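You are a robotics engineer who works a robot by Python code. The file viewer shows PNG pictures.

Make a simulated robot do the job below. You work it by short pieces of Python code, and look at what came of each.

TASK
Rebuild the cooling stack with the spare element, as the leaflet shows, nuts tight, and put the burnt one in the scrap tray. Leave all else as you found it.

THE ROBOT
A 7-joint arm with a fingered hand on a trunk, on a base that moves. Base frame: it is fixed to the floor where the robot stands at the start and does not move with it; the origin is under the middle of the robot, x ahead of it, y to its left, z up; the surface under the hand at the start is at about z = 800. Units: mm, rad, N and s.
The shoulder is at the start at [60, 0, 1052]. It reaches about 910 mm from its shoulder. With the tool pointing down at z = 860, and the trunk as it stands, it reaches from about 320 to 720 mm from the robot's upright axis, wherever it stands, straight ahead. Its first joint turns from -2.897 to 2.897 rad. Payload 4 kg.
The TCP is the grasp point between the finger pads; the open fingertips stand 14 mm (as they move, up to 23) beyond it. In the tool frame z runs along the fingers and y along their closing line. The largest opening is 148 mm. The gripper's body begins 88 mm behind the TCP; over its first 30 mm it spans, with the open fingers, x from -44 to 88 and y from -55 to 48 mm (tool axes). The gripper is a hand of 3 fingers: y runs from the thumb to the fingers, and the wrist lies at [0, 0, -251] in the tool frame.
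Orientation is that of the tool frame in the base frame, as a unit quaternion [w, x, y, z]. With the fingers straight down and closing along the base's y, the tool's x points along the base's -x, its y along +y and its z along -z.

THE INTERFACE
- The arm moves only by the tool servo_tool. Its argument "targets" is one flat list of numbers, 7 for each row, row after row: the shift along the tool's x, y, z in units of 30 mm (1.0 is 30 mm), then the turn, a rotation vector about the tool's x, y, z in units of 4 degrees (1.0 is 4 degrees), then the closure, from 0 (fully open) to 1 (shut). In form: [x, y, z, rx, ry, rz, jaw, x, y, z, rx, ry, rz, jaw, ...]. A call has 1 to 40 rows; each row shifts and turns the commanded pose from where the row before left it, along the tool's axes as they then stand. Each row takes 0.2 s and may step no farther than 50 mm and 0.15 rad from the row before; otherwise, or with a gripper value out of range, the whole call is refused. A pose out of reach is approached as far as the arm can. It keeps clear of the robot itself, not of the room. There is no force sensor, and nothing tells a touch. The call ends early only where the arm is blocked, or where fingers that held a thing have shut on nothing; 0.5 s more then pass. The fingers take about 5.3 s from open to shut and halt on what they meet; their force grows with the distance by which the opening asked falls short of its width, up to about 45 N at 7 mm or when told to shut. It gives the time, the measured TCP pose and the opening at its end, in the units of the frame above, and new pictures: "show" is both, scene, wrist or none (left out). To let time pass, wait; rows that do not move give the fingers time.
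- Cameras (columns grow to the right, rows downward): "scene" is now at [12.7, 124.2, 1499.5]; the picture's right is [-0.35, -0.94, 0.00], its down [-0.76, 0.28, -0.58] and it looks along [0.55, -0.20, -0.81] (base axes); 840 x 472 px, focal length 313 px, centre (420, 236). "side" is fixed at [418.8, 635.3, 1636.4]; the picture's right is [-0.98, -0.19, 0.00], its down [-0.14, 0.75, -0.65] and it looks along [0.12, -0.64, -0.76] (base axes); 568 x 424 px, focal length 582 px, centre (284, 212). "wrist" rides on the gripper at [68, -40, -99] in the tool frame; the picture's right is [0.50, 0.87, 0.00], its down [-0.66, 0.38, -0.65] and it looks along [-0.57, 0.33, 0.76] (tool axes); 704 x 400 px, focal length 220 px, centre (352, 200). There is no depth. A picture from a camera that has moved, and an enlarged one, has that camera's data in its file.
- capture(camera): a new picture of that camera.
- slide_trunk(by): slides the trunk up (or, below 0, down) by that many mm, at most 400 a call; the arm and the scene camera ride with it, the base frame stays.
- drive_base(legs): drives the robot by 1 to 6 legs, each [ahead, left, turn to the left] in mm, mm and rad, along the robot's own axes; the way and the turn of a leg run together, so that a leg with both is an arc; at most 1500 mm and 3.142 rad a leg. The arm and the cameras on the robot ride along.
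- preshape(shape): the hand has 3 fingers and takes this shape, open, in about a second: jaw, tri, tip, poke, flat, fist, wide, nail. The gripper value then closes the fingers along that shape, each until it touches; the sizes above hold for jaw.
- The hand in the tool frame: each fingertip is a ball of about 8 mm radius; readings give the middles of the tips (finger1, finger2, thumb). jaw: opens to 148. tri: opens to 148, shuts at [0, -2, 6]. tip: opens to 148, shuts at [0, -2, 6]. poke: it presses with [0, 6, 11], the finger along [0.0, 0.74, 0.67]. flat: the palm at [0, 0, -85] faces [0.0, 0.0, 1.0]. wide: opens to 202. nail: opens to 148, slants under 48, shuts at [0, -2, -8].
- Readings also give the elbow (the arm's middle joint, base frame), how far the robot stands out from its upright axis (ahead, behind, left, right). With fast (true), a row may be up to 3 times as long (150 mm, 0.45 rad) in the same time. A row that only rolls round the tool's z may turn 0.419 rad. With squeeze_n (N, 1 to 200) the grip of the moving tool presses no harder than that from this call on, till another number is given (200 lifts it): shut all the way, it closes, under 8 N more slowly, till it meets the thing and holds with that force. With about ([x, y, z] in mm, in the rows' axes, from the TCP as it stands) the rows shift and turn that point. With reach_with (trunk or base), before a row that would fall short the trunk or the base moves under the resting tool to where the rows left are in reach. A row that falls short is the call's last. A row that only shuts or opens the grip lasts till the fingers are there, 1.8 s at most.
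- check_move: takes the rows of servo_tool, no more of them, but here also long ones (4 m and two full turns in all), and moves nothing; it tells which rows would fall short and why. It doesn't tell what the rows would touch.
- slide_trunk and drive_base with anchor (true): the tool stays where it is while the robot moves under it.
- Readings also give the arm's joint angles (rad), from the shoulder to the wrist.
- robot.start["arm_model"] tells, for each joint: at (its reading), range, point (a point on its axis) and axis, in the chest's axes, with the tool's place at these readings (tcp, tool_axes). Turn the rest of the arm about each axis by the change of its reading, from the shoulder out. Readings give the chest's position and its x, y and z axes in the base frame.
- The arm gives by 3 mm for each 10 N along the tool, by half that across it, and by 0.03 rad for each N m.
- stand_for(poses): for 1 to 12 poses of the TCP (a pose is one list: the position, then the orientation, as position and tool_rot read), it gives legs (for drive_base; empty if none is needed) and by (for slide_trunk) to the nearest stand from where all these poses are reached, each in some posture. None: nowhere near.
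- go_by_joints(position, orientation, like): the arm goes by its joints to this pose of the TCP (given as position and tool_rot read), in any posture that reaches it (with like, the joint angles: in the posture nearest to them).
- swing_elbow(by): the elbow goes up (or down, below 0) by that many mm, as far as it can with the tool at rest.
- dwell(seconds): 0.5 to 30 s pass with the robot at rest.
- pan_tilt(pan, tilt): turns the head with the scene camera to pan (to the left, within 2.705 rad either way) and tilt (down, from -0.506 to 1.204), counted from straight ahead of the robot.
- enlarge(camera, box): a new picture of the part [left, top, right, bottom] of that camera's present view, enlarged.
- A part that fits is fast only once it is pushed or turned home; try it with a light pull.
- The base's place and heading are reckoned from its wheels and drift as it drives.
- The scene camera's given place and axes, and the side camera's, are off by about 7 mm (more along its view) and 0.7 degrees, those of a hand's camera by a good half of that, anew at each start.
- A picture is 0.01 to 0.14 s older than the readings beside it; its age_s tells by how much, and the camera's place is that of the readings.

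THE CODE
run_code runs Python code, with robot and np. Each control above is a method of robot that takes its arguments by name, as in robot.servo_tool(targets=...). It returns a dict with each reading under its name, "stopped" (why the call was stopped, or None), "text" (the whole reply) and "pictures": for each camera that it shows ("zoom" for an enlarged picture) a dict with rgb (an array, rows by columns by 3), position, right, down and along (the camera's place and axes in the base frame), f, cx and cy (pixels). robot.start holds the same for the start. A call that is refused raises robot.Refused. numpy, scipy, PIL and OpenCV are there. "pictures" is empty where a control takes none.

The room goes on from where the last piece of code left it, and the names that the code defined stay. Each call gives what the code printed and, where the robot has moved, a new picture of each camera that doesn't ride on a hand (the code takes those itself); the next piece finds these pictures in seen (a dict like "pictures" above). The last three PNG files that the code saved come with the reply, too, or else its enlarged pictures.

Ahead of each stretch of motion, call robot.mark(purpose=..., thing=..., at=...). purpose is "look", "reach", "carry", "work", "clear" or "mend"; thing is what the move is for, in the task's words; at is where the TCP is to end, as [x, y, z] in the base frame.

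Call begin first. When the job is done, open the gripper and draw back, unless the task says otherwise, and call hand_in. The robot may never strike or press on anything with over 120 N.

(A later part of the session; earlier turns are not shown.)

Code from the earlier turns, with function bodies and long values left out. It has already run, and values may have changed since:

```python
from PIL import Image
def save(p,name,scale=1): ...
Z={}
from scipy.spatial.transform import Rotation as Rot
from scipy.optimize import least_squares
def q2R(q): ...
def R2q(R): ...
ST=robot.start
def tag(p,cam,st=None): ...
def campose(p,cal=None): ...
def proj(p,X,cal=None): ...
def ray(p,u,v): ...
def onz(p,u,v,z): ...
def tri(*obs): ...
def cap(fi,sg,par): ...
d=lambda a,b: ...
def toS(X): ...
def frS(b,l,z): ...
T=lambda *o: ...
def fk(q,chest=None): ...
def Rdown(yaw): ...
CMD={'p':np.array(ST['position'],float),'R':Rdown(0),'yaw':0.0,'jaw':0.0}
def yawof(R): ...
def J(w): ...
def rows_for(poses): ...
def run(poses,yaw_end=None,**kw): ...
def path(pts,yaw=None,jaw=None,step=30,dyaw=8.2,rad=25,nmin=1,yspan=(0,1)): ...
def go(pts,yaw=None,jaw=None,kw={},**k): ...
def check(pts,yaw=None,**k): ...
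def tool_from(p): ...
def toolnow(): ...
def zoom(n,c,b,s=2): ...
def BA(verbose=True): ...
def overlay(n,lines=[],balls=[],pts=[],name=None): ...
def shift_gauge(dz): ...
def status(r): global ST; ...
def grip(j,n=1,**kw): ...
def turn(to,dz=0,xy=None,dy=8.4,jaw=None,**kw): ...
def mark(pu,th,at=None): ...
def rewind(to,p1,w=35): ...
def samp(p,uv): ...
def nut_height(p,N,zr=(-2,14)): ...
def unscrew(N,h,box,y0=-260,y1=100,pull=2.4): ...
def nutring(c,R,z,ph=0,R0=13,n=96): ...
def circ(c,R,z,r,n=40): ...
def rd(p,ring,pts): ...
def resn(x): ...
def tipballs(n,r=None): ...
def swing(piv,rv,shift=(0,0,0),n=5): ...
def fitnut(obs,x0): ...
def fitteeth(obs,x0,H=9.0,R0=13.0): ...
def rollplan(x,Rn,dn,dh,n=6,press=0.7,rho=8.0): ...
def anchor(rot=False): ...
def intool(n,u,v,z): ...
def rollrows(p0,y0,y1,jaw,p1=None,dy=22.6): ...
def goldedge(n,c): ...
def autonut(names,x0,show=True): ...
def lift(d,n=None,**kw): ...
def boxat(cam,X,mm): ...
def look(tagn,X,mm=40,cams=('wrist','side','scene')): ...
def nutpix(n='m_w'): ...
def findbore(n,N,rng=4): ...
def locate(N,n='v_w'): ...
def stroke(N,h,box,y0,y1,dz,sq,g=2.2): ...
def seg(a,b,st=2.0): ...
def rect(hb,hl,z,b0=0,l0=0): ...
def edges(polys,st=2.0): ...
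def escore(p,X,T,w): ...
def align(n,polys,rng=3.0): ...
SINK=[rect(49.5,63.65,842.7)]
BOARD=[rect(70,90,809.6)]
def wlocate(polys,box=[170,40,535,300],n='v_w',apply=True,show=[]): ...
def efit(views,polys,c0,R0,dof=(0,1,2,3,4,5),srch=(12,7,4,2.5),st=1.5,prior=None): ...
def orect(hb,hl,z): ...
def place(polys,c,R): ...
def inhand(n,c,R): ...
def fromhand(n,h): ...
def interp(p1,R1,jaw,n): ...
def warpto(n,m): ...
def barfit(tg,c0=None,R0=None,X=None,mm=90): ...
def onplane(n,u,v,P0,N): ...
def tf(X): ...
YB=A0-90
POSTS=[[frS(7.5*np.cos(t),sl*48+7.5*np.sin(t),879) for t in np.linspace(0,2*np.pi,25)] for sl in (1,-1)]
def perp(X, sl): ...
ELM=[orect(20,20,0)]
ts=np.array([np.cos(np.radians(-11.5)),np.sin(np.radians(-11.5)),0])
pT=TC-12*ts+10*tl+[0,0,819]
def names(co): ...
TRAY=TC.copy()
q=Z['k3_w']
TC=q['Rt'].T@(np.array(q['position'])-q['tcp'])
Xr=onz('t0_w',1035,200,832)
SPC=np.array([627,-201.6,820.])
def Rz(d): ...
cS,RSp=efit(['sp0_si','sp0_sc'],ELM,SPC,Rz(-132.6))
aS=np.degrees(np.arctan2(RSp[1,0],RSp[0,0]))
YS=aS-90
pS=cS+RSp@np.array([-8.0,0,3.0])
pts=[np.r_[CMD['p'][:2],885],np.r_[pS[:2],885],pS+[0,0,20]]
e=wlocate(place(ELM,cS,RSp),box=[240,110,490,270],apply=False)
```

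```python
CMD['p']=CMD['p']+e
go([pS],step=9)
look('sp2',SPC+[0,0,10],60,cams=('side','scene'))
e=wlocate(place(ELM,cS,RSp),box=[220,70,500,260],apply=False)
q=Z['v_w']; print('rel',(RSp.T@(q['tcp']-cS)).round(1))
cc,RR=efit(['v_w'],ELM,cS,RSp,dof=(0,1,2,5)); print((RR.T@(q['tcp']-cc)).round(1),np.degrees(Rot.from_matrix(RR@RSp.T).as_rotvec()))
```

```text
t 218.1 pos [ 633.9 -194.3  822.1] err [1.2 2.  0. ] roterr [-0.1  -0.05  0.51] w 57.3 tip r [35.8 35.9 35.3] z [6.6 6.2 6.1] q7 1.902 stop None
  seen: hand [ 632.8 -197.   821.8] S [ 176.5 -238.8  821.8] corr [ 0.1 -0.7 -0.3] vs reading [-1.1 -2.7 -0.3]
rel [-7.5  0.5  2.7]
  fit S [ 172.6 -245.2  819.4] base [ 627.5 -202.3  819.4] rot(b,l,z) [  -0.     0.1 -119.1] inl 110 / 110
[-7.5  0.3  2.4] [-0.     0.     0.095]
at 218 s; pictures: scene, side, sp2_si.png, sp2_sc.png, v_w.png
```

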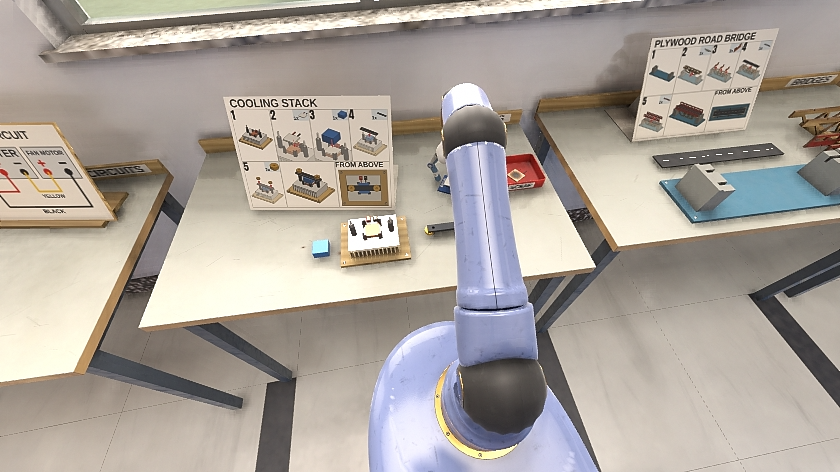

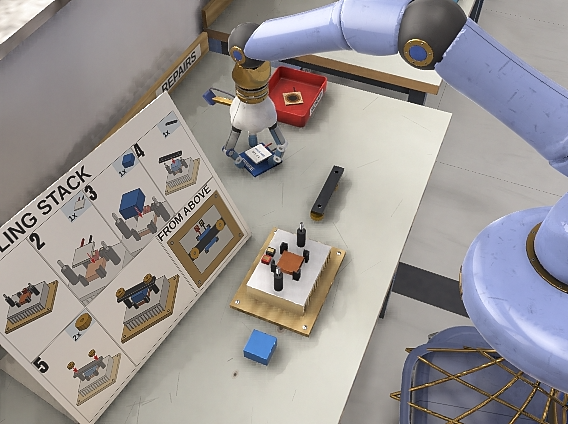

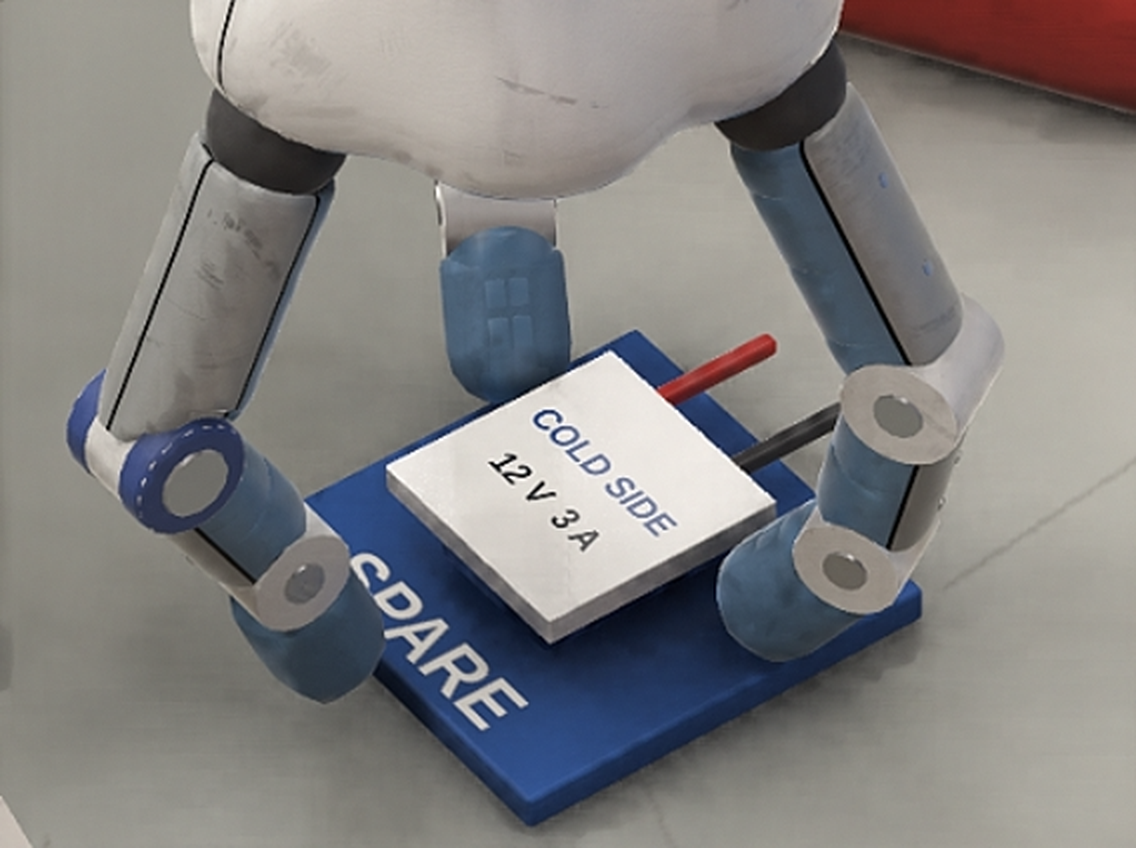

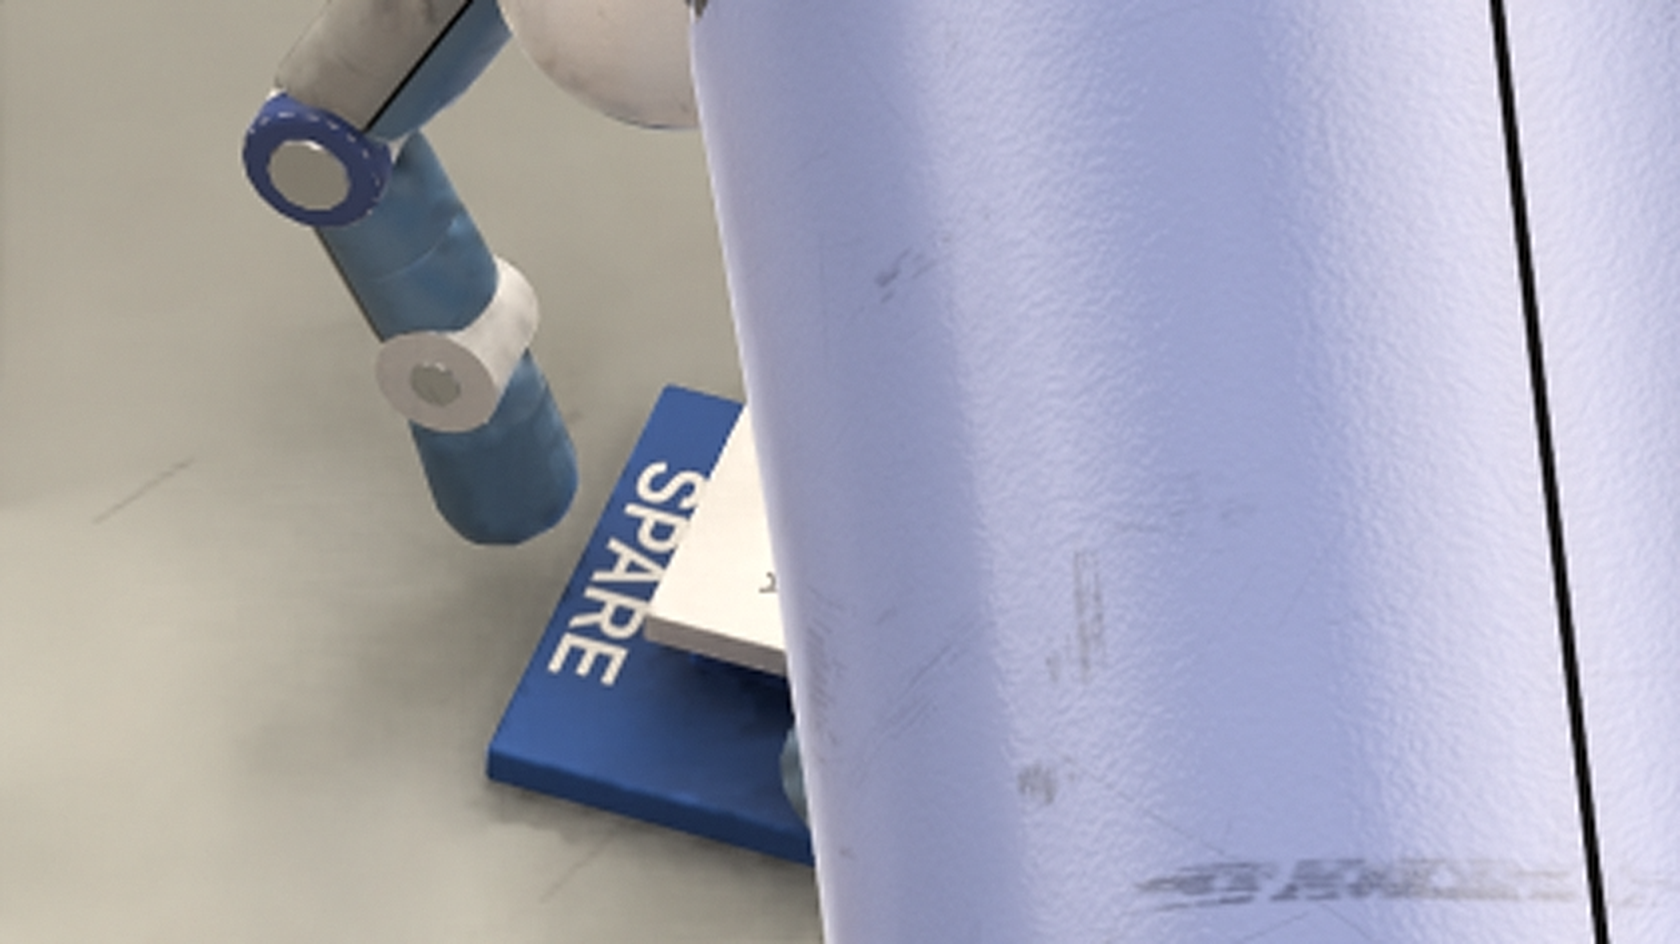

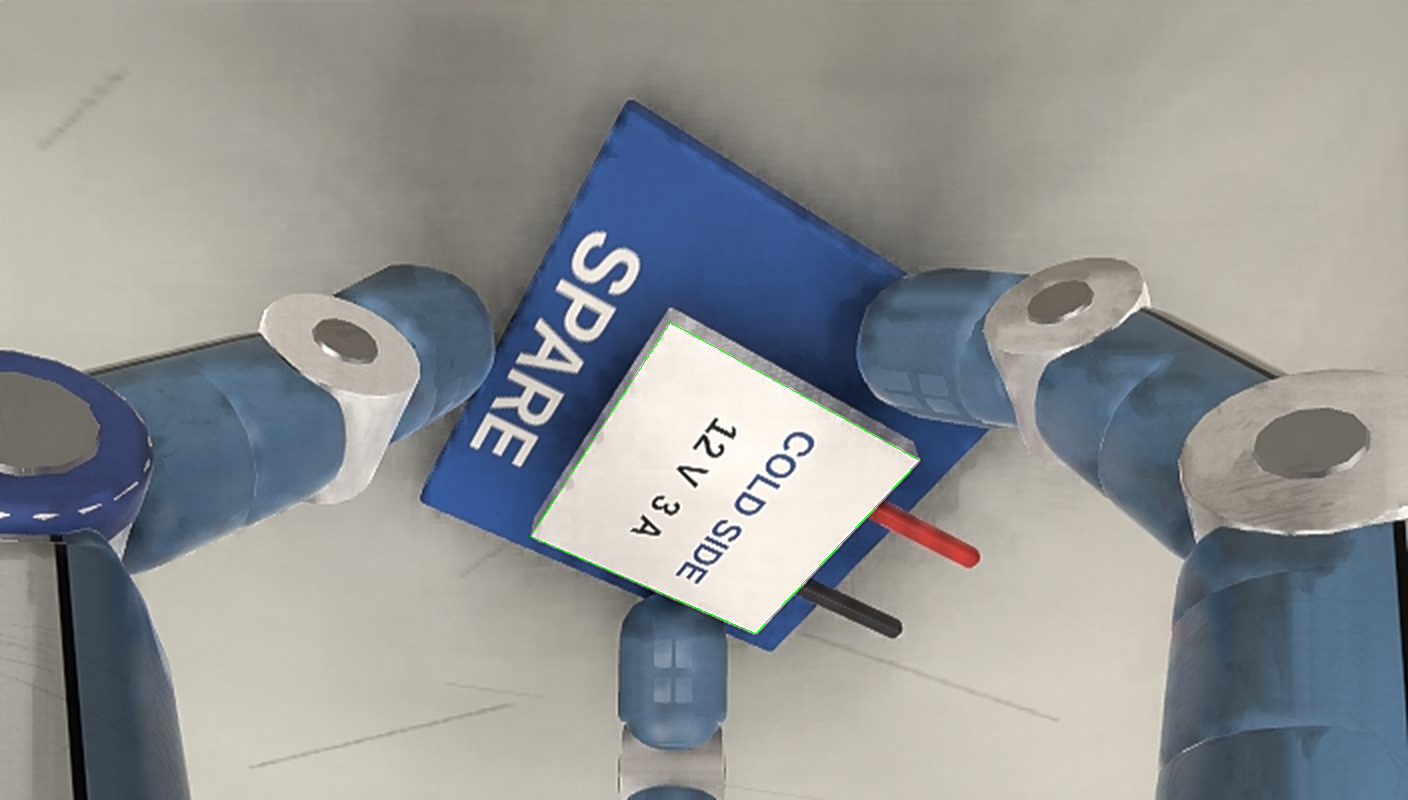

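```python
grip(1,1,squeeze_n=8); print(ST['fingertips'])
def elhand(n,box=[240,120,490,280],M=None,h0=None,others=[]):
    M=M or ELM; q=zoom(n,'wrist',box); h0=h0 or (np.array([0,9.5,2.6]),np.array([[0,1,0],[1,0,0],[0,0,-1.]]))
    c_,R_=efit([n]+others,M,*fromhand(n,h0)); h=inhand(n,c_,R_)
    print('  in hand',h[0].round(1),'rot(b,l,z)',np.degrees(Rot.from_matrix(np.array([[0,1,0],[1,0,0],[0,0,-1.]]).T@h[1]).as_rotvec()).round(1)); overlay(n,lines=place(M,c_,R_)); return h
t_=np.array(ST['fingertips'])
hS=elhand('sp3_w')
if np.hypot(*t_[2,:2])<22:
    mark('carry','spare element',frS(-9.3,0,860.3))
    p1=CMD['p'].copy(); run([(p1+[0,0,z],CMD['R'],1) for z in (1,3,6,10)])
    look('sp4',SPC+[0,0,10],60,cams=('side',))
    hS=elhand('sp4_w')
```

```text
t 220.5 pos [ 633.8 -194.2  822.2] err [1.1 2.1 0.1] roterr [-0.1  -0.05  0.51] w 30.3 tip r [29.3 27.9 11.8] z [4.9 4.5 4. ] q7 1.902 stop None
[[25.8, 13.9, 4.9], [-24.7, 12.9, 4.5], [0.2, -11.8, 4.0]]
  fit S [ 179.2 -244.1  829.5] base [ 634.2 -202.7  829.5] rot(b,l,z) [   6.6   -5.4 -119.5] inl 58 / 67
  in hand [ 5.9  6.1 -7.3] rot(b,l,z) [ 6.5  2.4 -1. ]
t 221.7 pos [ 634.4 -195.3  833.2] err [1.7 1.  1.1] roterr [-0.06 -0.05  0.39] w 30.4 tip r [29.3 27.9 12.8] z [4.9 4.5 4.1] q7 1.902 stop None
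  fit S [ 180.1 -244.8  840.2] base [ 634.9 -203.5  840.2] rot(b,l,z) [   5.5   -6.  -118.7] inl 53 / 60
  in hand [ 5.9  5.9 -7. ] rot(b,l,z) [ 6.5  1.4 -0.1]
at 222 s; pictures: scene, side, sp3_w.png, sp4_si.png, sp4_w.png
```

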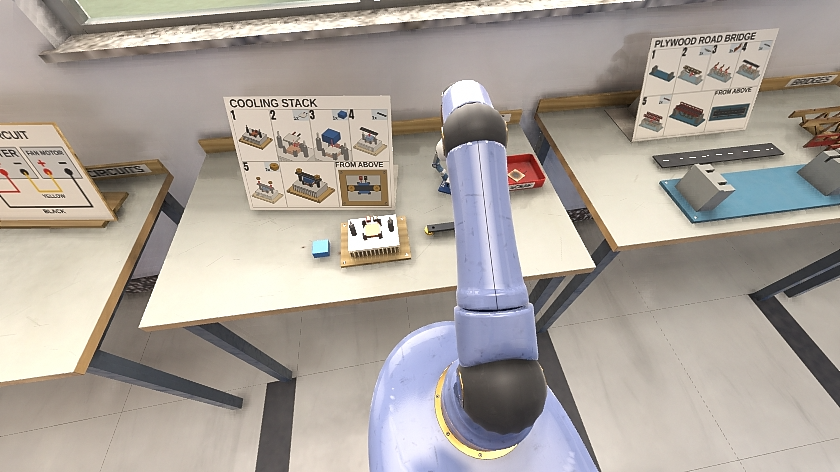

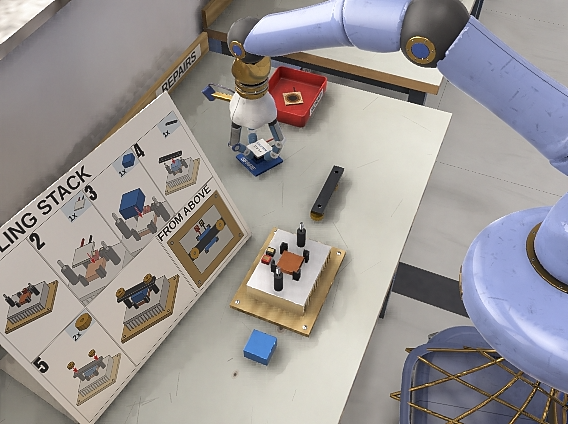

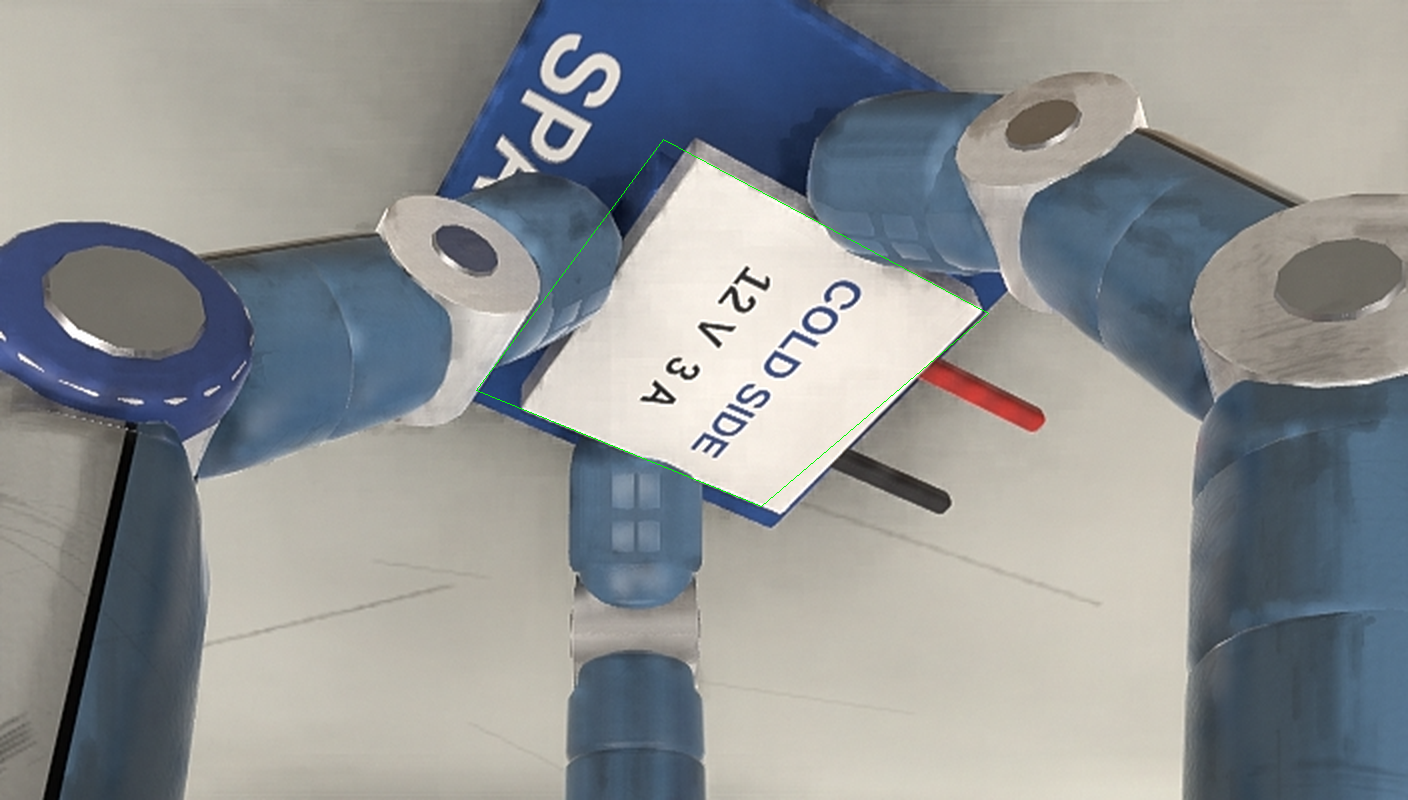

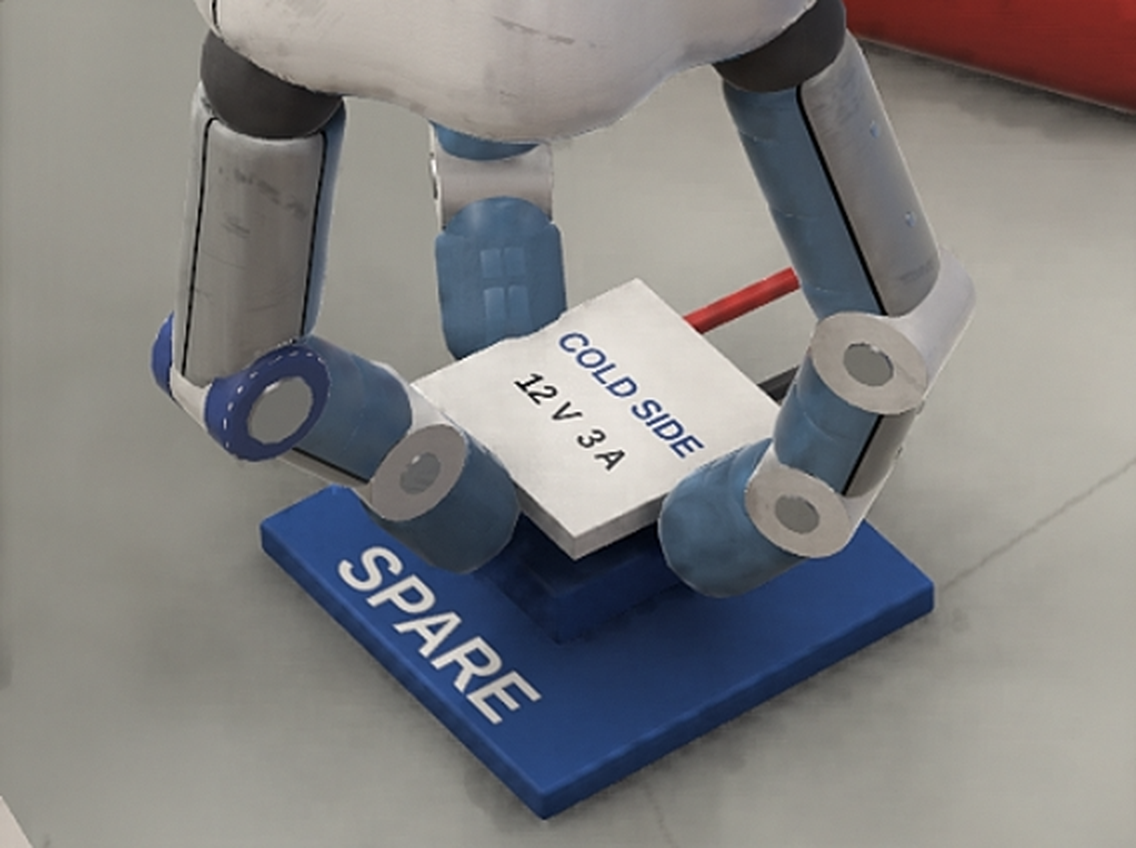

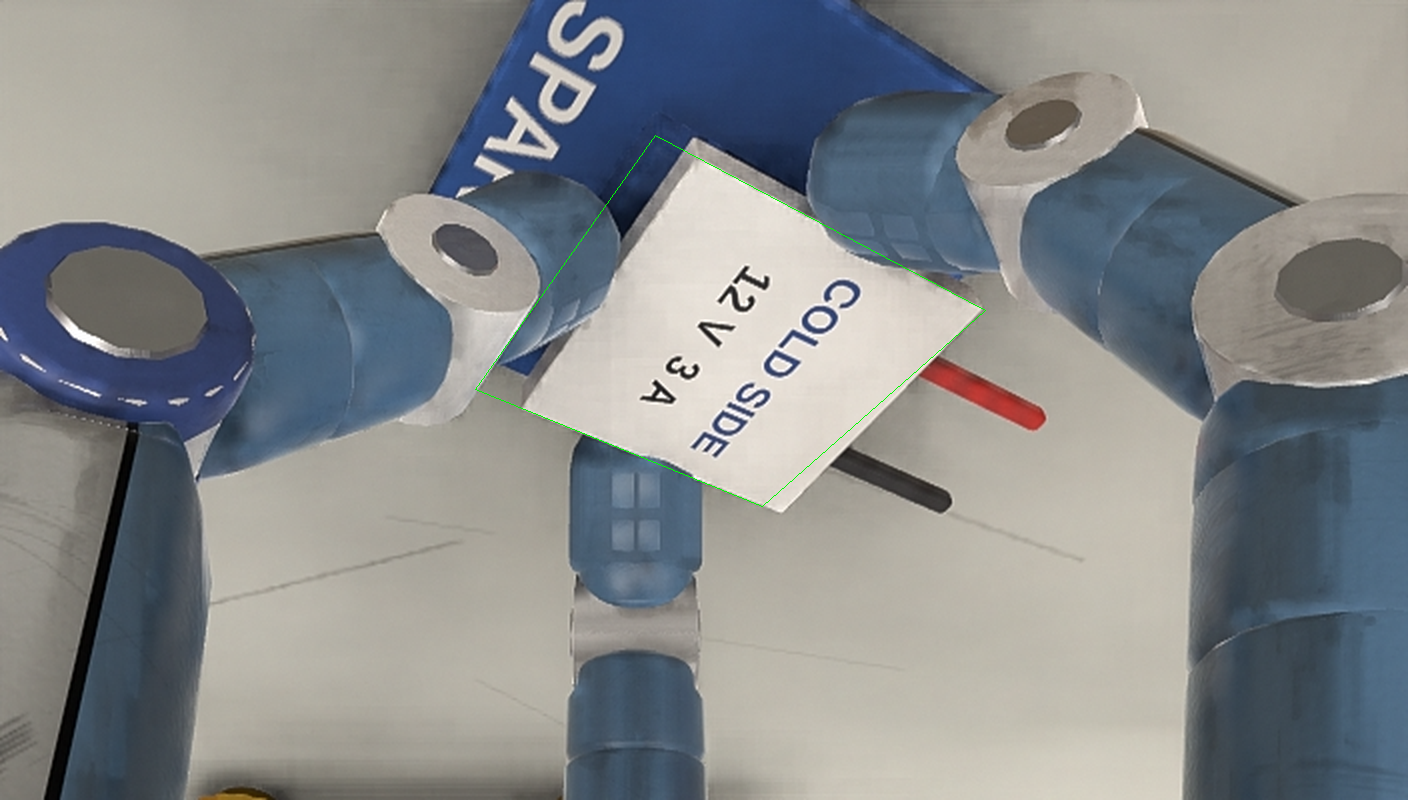

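```python
RH=np.array([[0,1,0],[1,0,0],[0,0,-1.]])
def cornerfit(n,pix,hw=20,dof=(0,1,2,5),h0=None):
    q=Z[n]; M_=np.array([[-hw,hw,0],[-hw,-hw,0],[hw,-hw,0],[hw,hw,0]],float); ok=[i for i,u in enumerate(pix) if u is not None]
    def pose(y):
        v=np.zeros(6); v[list(dof)]=y; return np.array([0,10,2.6])+v[:3],RH@Rot.from_rotvec(v[3:]).as_matrix()
    def res(y):
        c_,R_=fromhand(n,pose(y)); return (proj(q,c_+M_[ok]@R_.T)-np.array([pix[i] for i in ok])).ravel()
    s_=least_squares(res,np.zeros(len(dof))); h=pose(s_.x); print(n,'in hand',h[0].round(1),np.degrees(Rot.from_matrix(RH.T@h[1]).as_rotvec()).round(1),'res',s_.fun.round(1)); return h
hS=cornerfit('sp4_w',[(699,154),(524,407),(782,512),(983,311)])
c_,R_=efit(['sp4_w'],ELM,*fromhand('sp4_w',hS),srch=(4,2.5)); h=inhand('sp4_w',c_,R_); print(h[0],np.degrees(Rot.from_matrix(RH.T@h[1]).as_rotvec()))
for n,pp in (('sp2_si',[(531,801),(921,589)]),('sp4_si',[(545,793),(934,582),(261,523)])):
    print(n,[ (RSp.T@(onz(n,*u,804)-cS)).round(1) for u in pp])
print('pedestal foot corner',(RSp.T@(onz('sp4_si',561,641,804)-cS)).round(1))
zoom('sp5_si','side',boxat('side',cS+[0,0,-8],26))
im=Z['sp5_si']['rgb'].astype(float); Image.fromarray(np.clip(255*(im/255)**0.5,0,255).astype(np.uint8)).resize((1136,848),Image.LANCZOS).save('sp5_si.png')
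```

```text
sp4_w in hand [ 0.3 14.2  3. ] [ 0.   0.  -0.2] res [-2.6  1.2  0.5 -5.1  2.1  2.2  0.6  1.6]
  fit S [ 171.8 -249.2  831.2] base [ 625.9 -206.   831.2] rot(b,l,z) [   2.     2.  -119.4] inl 100 / 106
[ 0.73  13.73   2.053] [-0.613  2.293 -0.582]
sp2_si [array([-34.3, -34.9, -15.1]), array([ 35.1, -34.5, -15.1])]
sp4_si [array([-31.8, -34.8, -15.1]), array([ 37.4, -34.5, -15.1]), array([-32.6,  34.4, -15.1])]
pedestal foot corner [-12.3 -11.6 -15.1]
at 222 s; pictures: sp5_si.png
```

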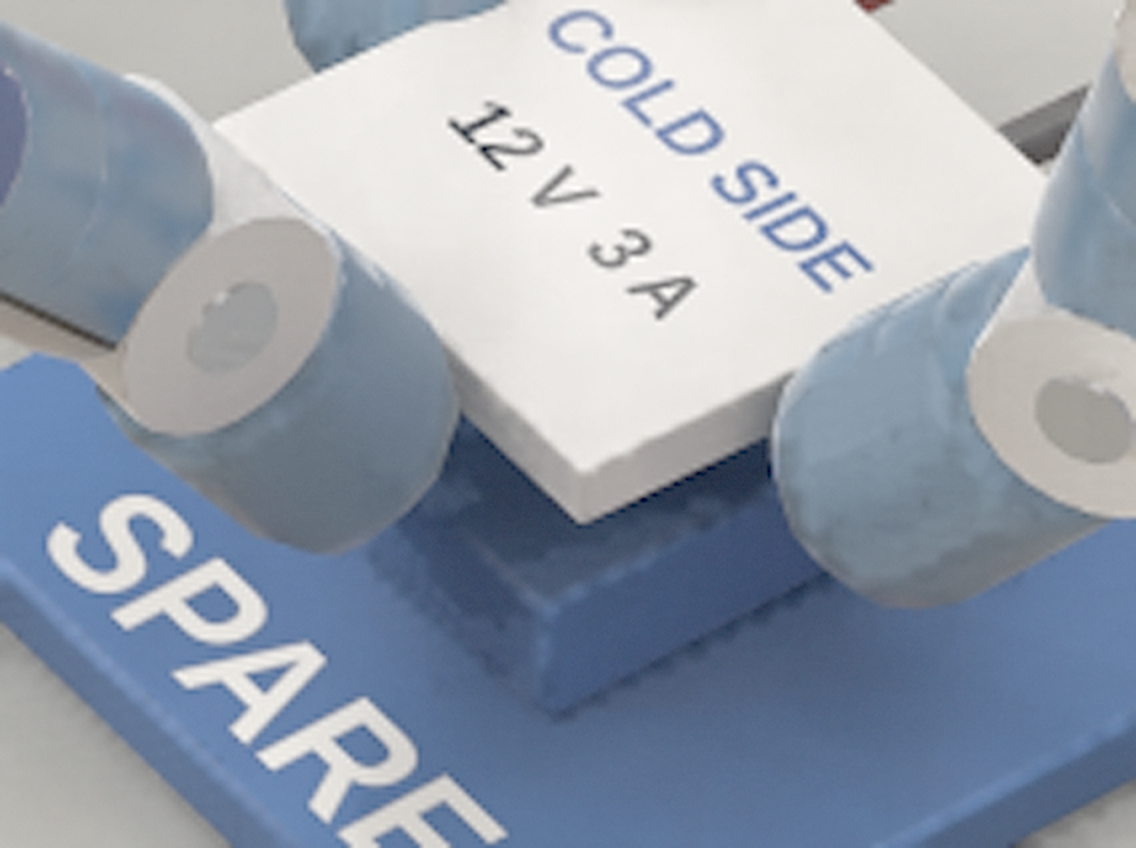

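```python
p2=p1+RSp@np.array([7.1,0,0])
mark('mend','spare element',p2)
run([(p1+[0,0,z],CMD['R'],1) for z in (6,2,0)])
grip(J(54),1)
run([(p1+(p2-p1)*t,CMD['R'],J(54)) for t in (0.5,1)])
def elhand(n,off,box=[240,120,490,280],dof=(0,1,2,5)):
    q=zoom(n,'wrist',box); X_,T_=edges(ELM); best=None
    for oy in np.arange(off-4,off+8,0.5):
        for ox in (-1,0,1):
            c_,R_=fromhand(n,(np.array([ox,oy,2.6]),RH)); sc=escore(q,(c_+X_@R_.T)[None],(T_@R_.T)[None],3)[0]
            if best is None or sc>best[0]: best=(sc,c_,R_)
    c_,R_=efit([n],ELM,best[1],best[2],dof=dof,srch=(6,4,2.5)); h=inhand(n,c_,R_)
    print('  in hand',h[0].round(1),'rot(b,l,z)',np.degrees(Rot.from_matrix(RH.T@h[1]).as_rotvec()).round(1)); overlay(n,lines=place(ELM,c_,R_)); return h
hS=elhand('sp6_w',7)
grip(J(23),1); print(ST['fingertips'])
hS=elhand('sp7_w',7)
```

```text
t 222.5 pos [ 634.4 -194.4  822.6] err [1.7 1.9 0.5] roterr [-0.07 -0.05  0.48] w 30.4 tip r [30.6 29.1 12.1] z [5.7 4.6 4.2] q7 1.901 stop None
t 224.1 pos [ 634.3 -194.3  822.6] err [1.6 2.  0.5] roterr [-0.07 -0.03  0.48] w 54.6 tip r [36.1 36.  34.8] z [5.7 6.  5.4] q7 1.901 stop None
t 224.8 pos [ 629.2 -201.4  823. ] err [1.3 0.2 0.9] roterr [ 0.03 -0.1   0.39] w 54.5 tip r [36.1 36.  34.8] z [5.7 6.  5.4] q7 1.89 stop None
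  fit S [ 171.3 -250.1  820.3] base [ 625.2 -206.8  820.3] rot(b,l,z) [   0.1   -0.  -119.1] inl 110 / 110
  in hand [0.5 6.7 2.6] rot(b,l,z) [ 0.  -0.  -0.3]
t 226.1 pos [ 629.5 -201.2  823. ] err [1.5 0.4 0.9] roterr [ 0.   -0.09  0.41] w 40.4 tip r [28.  27.3 22.5] z [5.1 5.8 3.5] q7 1.89 stop None
[[25.3, 11.9, 5.1], [-24.8, 11.4, 5.8], [-0.4, -22.5, 3.5]]
  fit S [ 172.2 -247.2  820.2] base [ 626.8 -204.2  820.2] rot(b,l,z) [   0.1   -0.  -119. ] inl 85 / 103
  in hand [-0.   4.1  2.8] rot(b,l,z) [ 0.  -0.  -0.2]
at 226 s; pictures: scene, side, sp6_w.png, sp7_w.png
```

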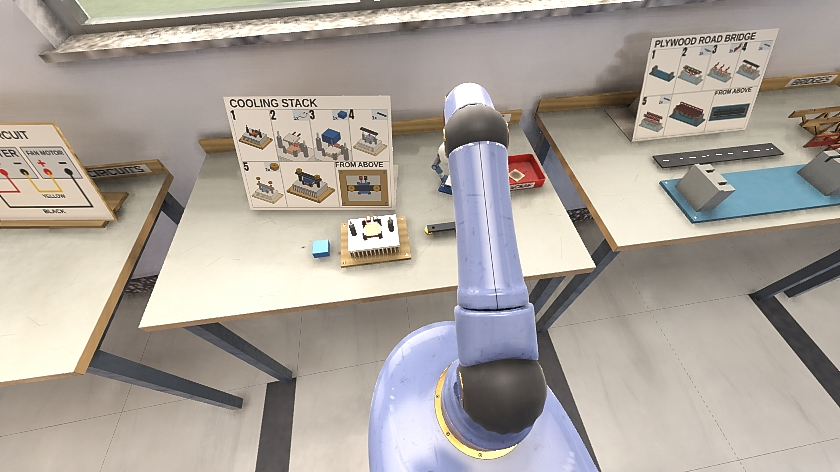

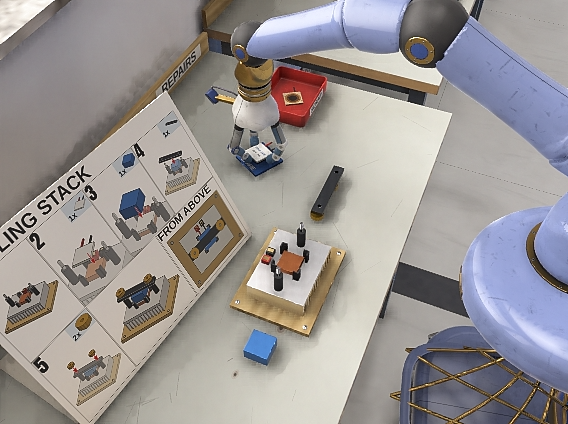

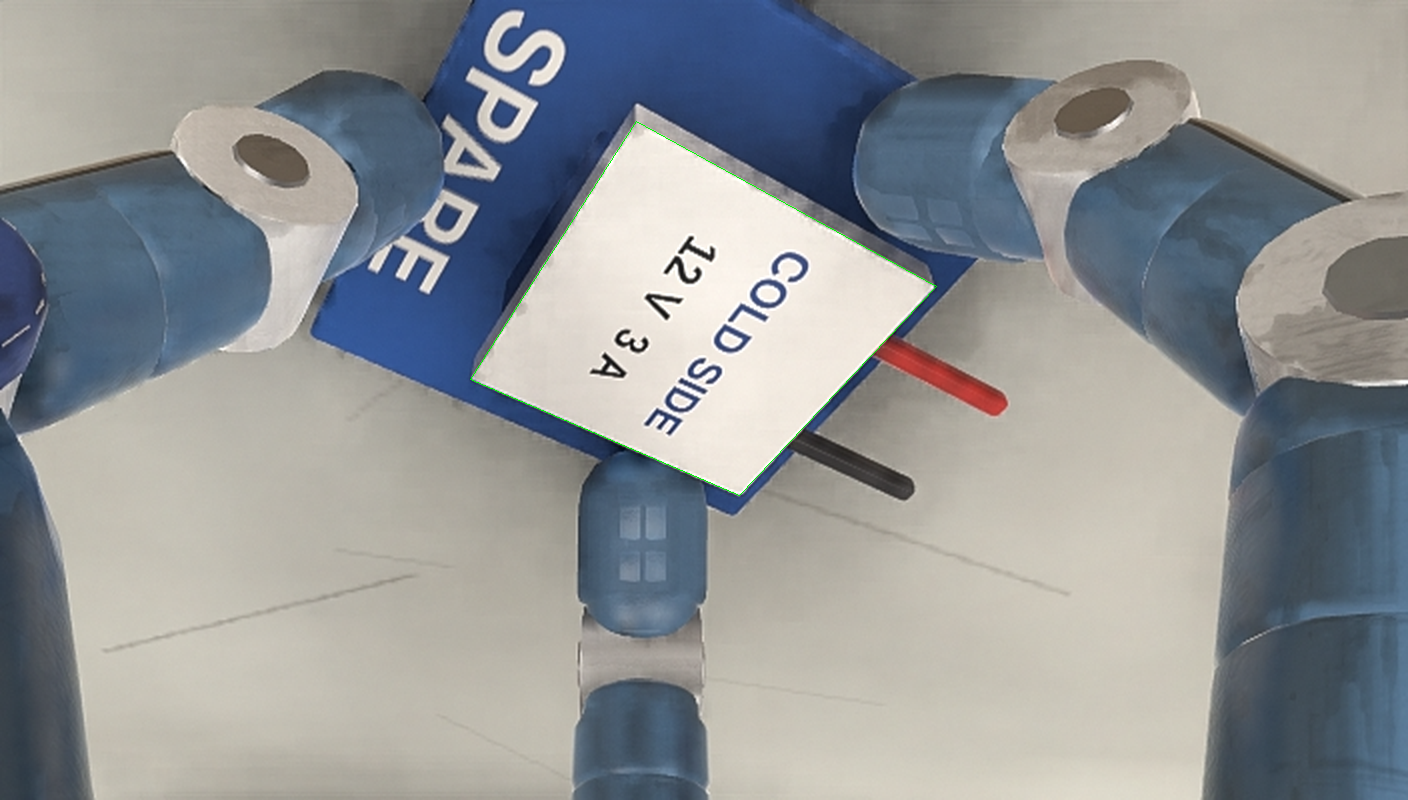

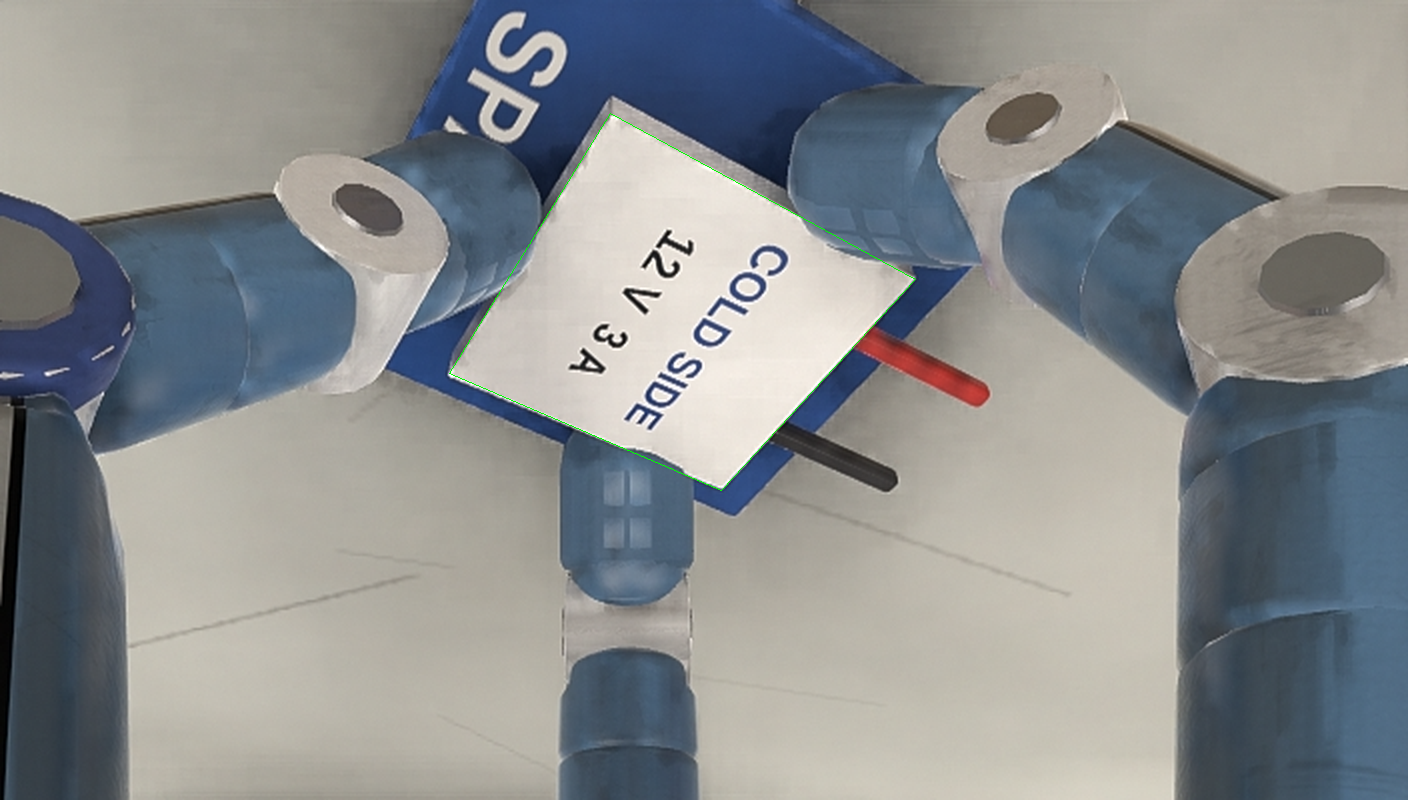

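```python
grip(J(12.5),1); print(ST['fingertips'])
hS=elhand('sp8_w',7)
look('sp8',SPC+[0,0,10],60,cams=('side',))
```

```text
t 226.7 pos [ 629.5 -201.3  823. ] err [1.6 0.3 0.9] roterr [ 0.   -0.09  0.41] w 40.3 tip r [28.  27.3 22.5] z [5.1 5.8 3.5] q7 1.89 stop None
[[25.3, 11.9, 5.1], [-24.8, 11.4, 5.8], [-0.4, -22.5, 3.5]]
  fit S [ 172.2 -247.4  820. ] base [ 626.7 -204.4  820. ] rot(b,l,z) [   0.1   -0.  -119. ] inl 82 / 97
  in hand [-0.   4.2  3. ] rot(b,l,z) [ 0.  -0.  -0.2]
at 227 s; pictures: scene, side, sp8_w.png, sp8_si.png
```

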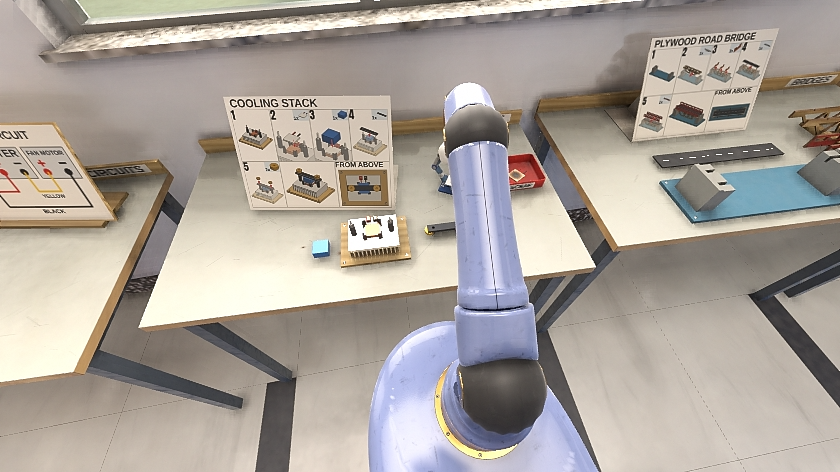

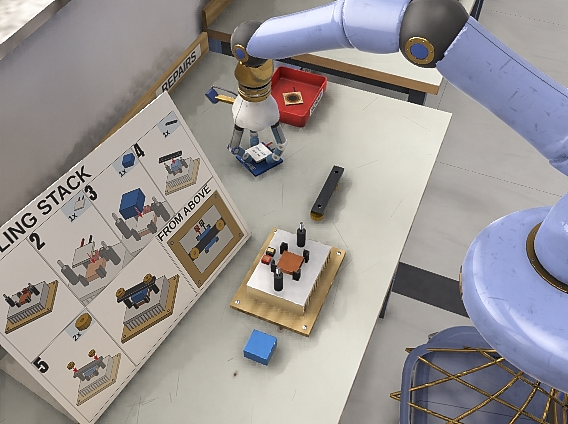

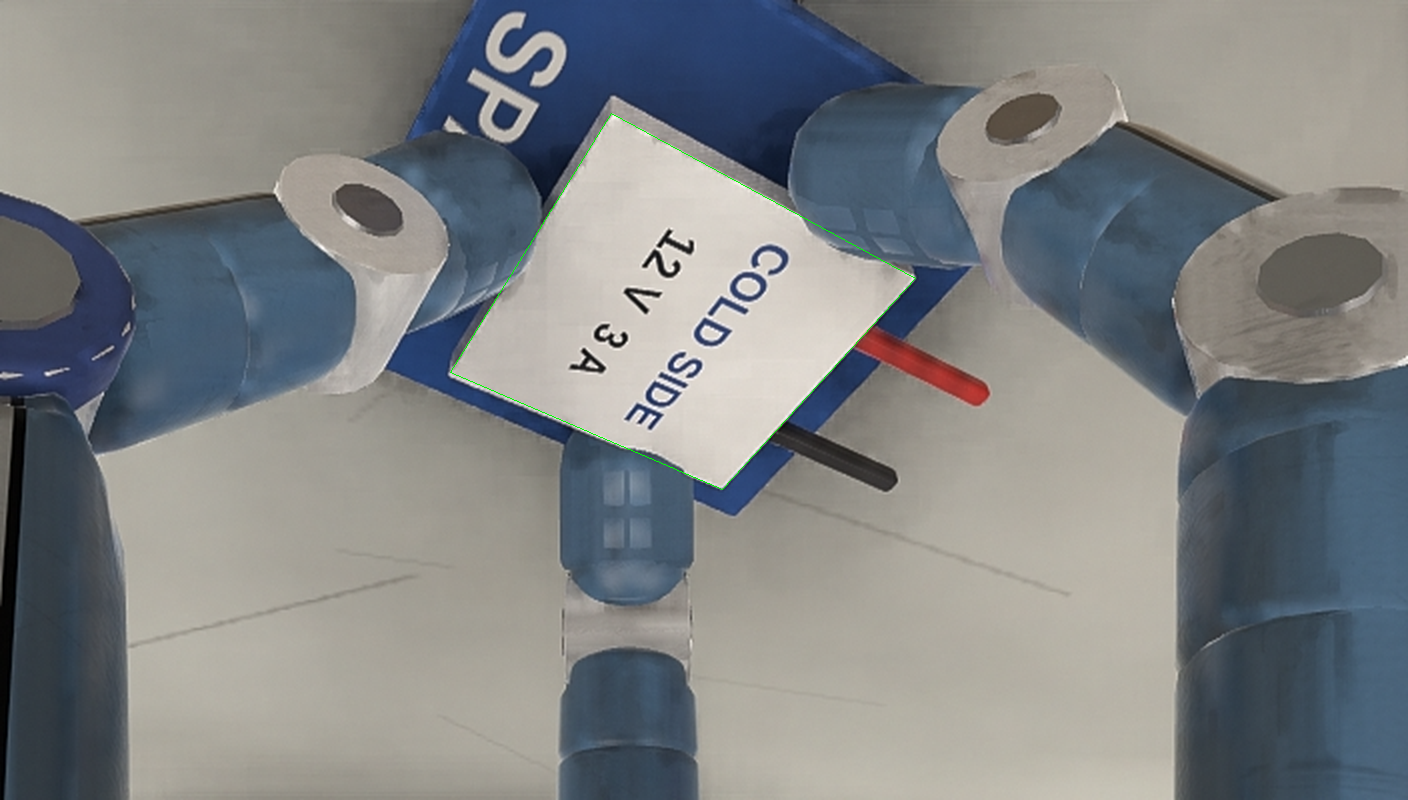

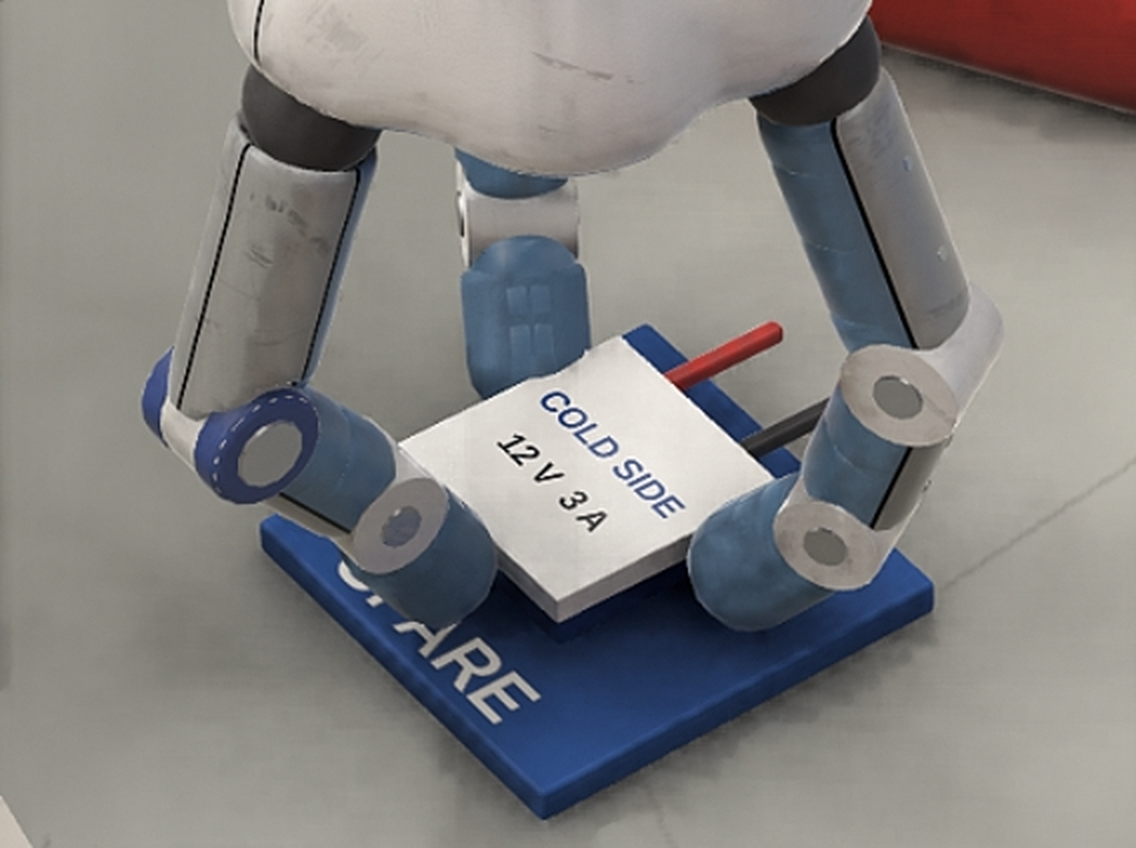

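```python
pE=frS(-5.2,0,860.4)
mark('carry','spare element',pE)
p1=CMD['p'].copy(); run([(p1+[0,0,z],CMD['R'],CMD['jaw']) for z in (1,3.5,8)])
hS=elhand('sp9_w',4)
if abs(hS[0][2]-2.9)<1.5 and abs(hS[0][1]-5)<3:
    pts=[np.r_[p1[:2],900],frS(40,-130,938),frS(-5.2,0,938),frS(-5.2,0,886)]
    ps,y=path(pts,YB,step=26,rad=34,yspan=(0.08,0.85))
    # room between the wrist camera, the knuckles and the leaflet's face
    worst=1e9
    for p_,R_,_ in ps:
        for v in ([90,-52,-99],[0,-70,-40],[58,33,-43],[-58,33,-43]):
            w_=toS(p_+R_@np.array(v,float)); bl=103+(w_[2]-800)*147/265
            worst=min(worst,np.hypot(max(0,bl-w_[0]),max(0,-75-w_[1])))
    print('room to leaflet',worst,len(ps))
    if worst>40:
        run(ps,y)
        look('i0',frS(0,0,875),60,cams=('side','scene'))
        e=wlocate(SINK+BOARD+POSTS,box=[220,70,500,260],apply=False)
        cc,RR=efit(['i0_si','i0_sc','v_w'],ELM,*fromhand('v_w',hS))
```

```text
t 227.6 pos [ 628.3 -200.4  830. ] err [ 0.4  1.2 -0.1] roterr [-0.07 -0.06  0.5 ] w 40.5 tip r [28.  27.3 22.5] z [5.1 5.8 3.5] q7 1.888 stop None
  fit S [ 170.7 -246.8  827.3] base [ 625.4 -203.5  827.3] rot(b,l,z) [   0.    -0.1 -119.5] inl 89 / 102
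  in hand [-0.2  4.3  2.7] rot(b,l,z) [-0.  -0.  -0.8]
room to leaflet 57.90529955561177 21
t 232.3 pos [507.   75.2 886.8] err [-0.9 -0.7  0.8] roterr [ 0.12 -0.34  0.32] w 39.6 tip r [29.5 28.  22.5] z [4.6 6.1 3.5] q7 0.567 stop None
  seen: hand [507.1  74.9 886.4] S [ -5.7  -1.2 886.4] corr [-0.8 -1.   0.4] vs reading [ 0.1 -0.3 -0.3]
  fit S [ -1.4  -0.5 884.7] base [511.4  74.5 884.7] rot(b,l,z) [ 0.3  0.4 -0.3] inl 194 / 231
at 232 s; pictures: scene, side, i0_si.png, i0_sc.png, v_w.png
```

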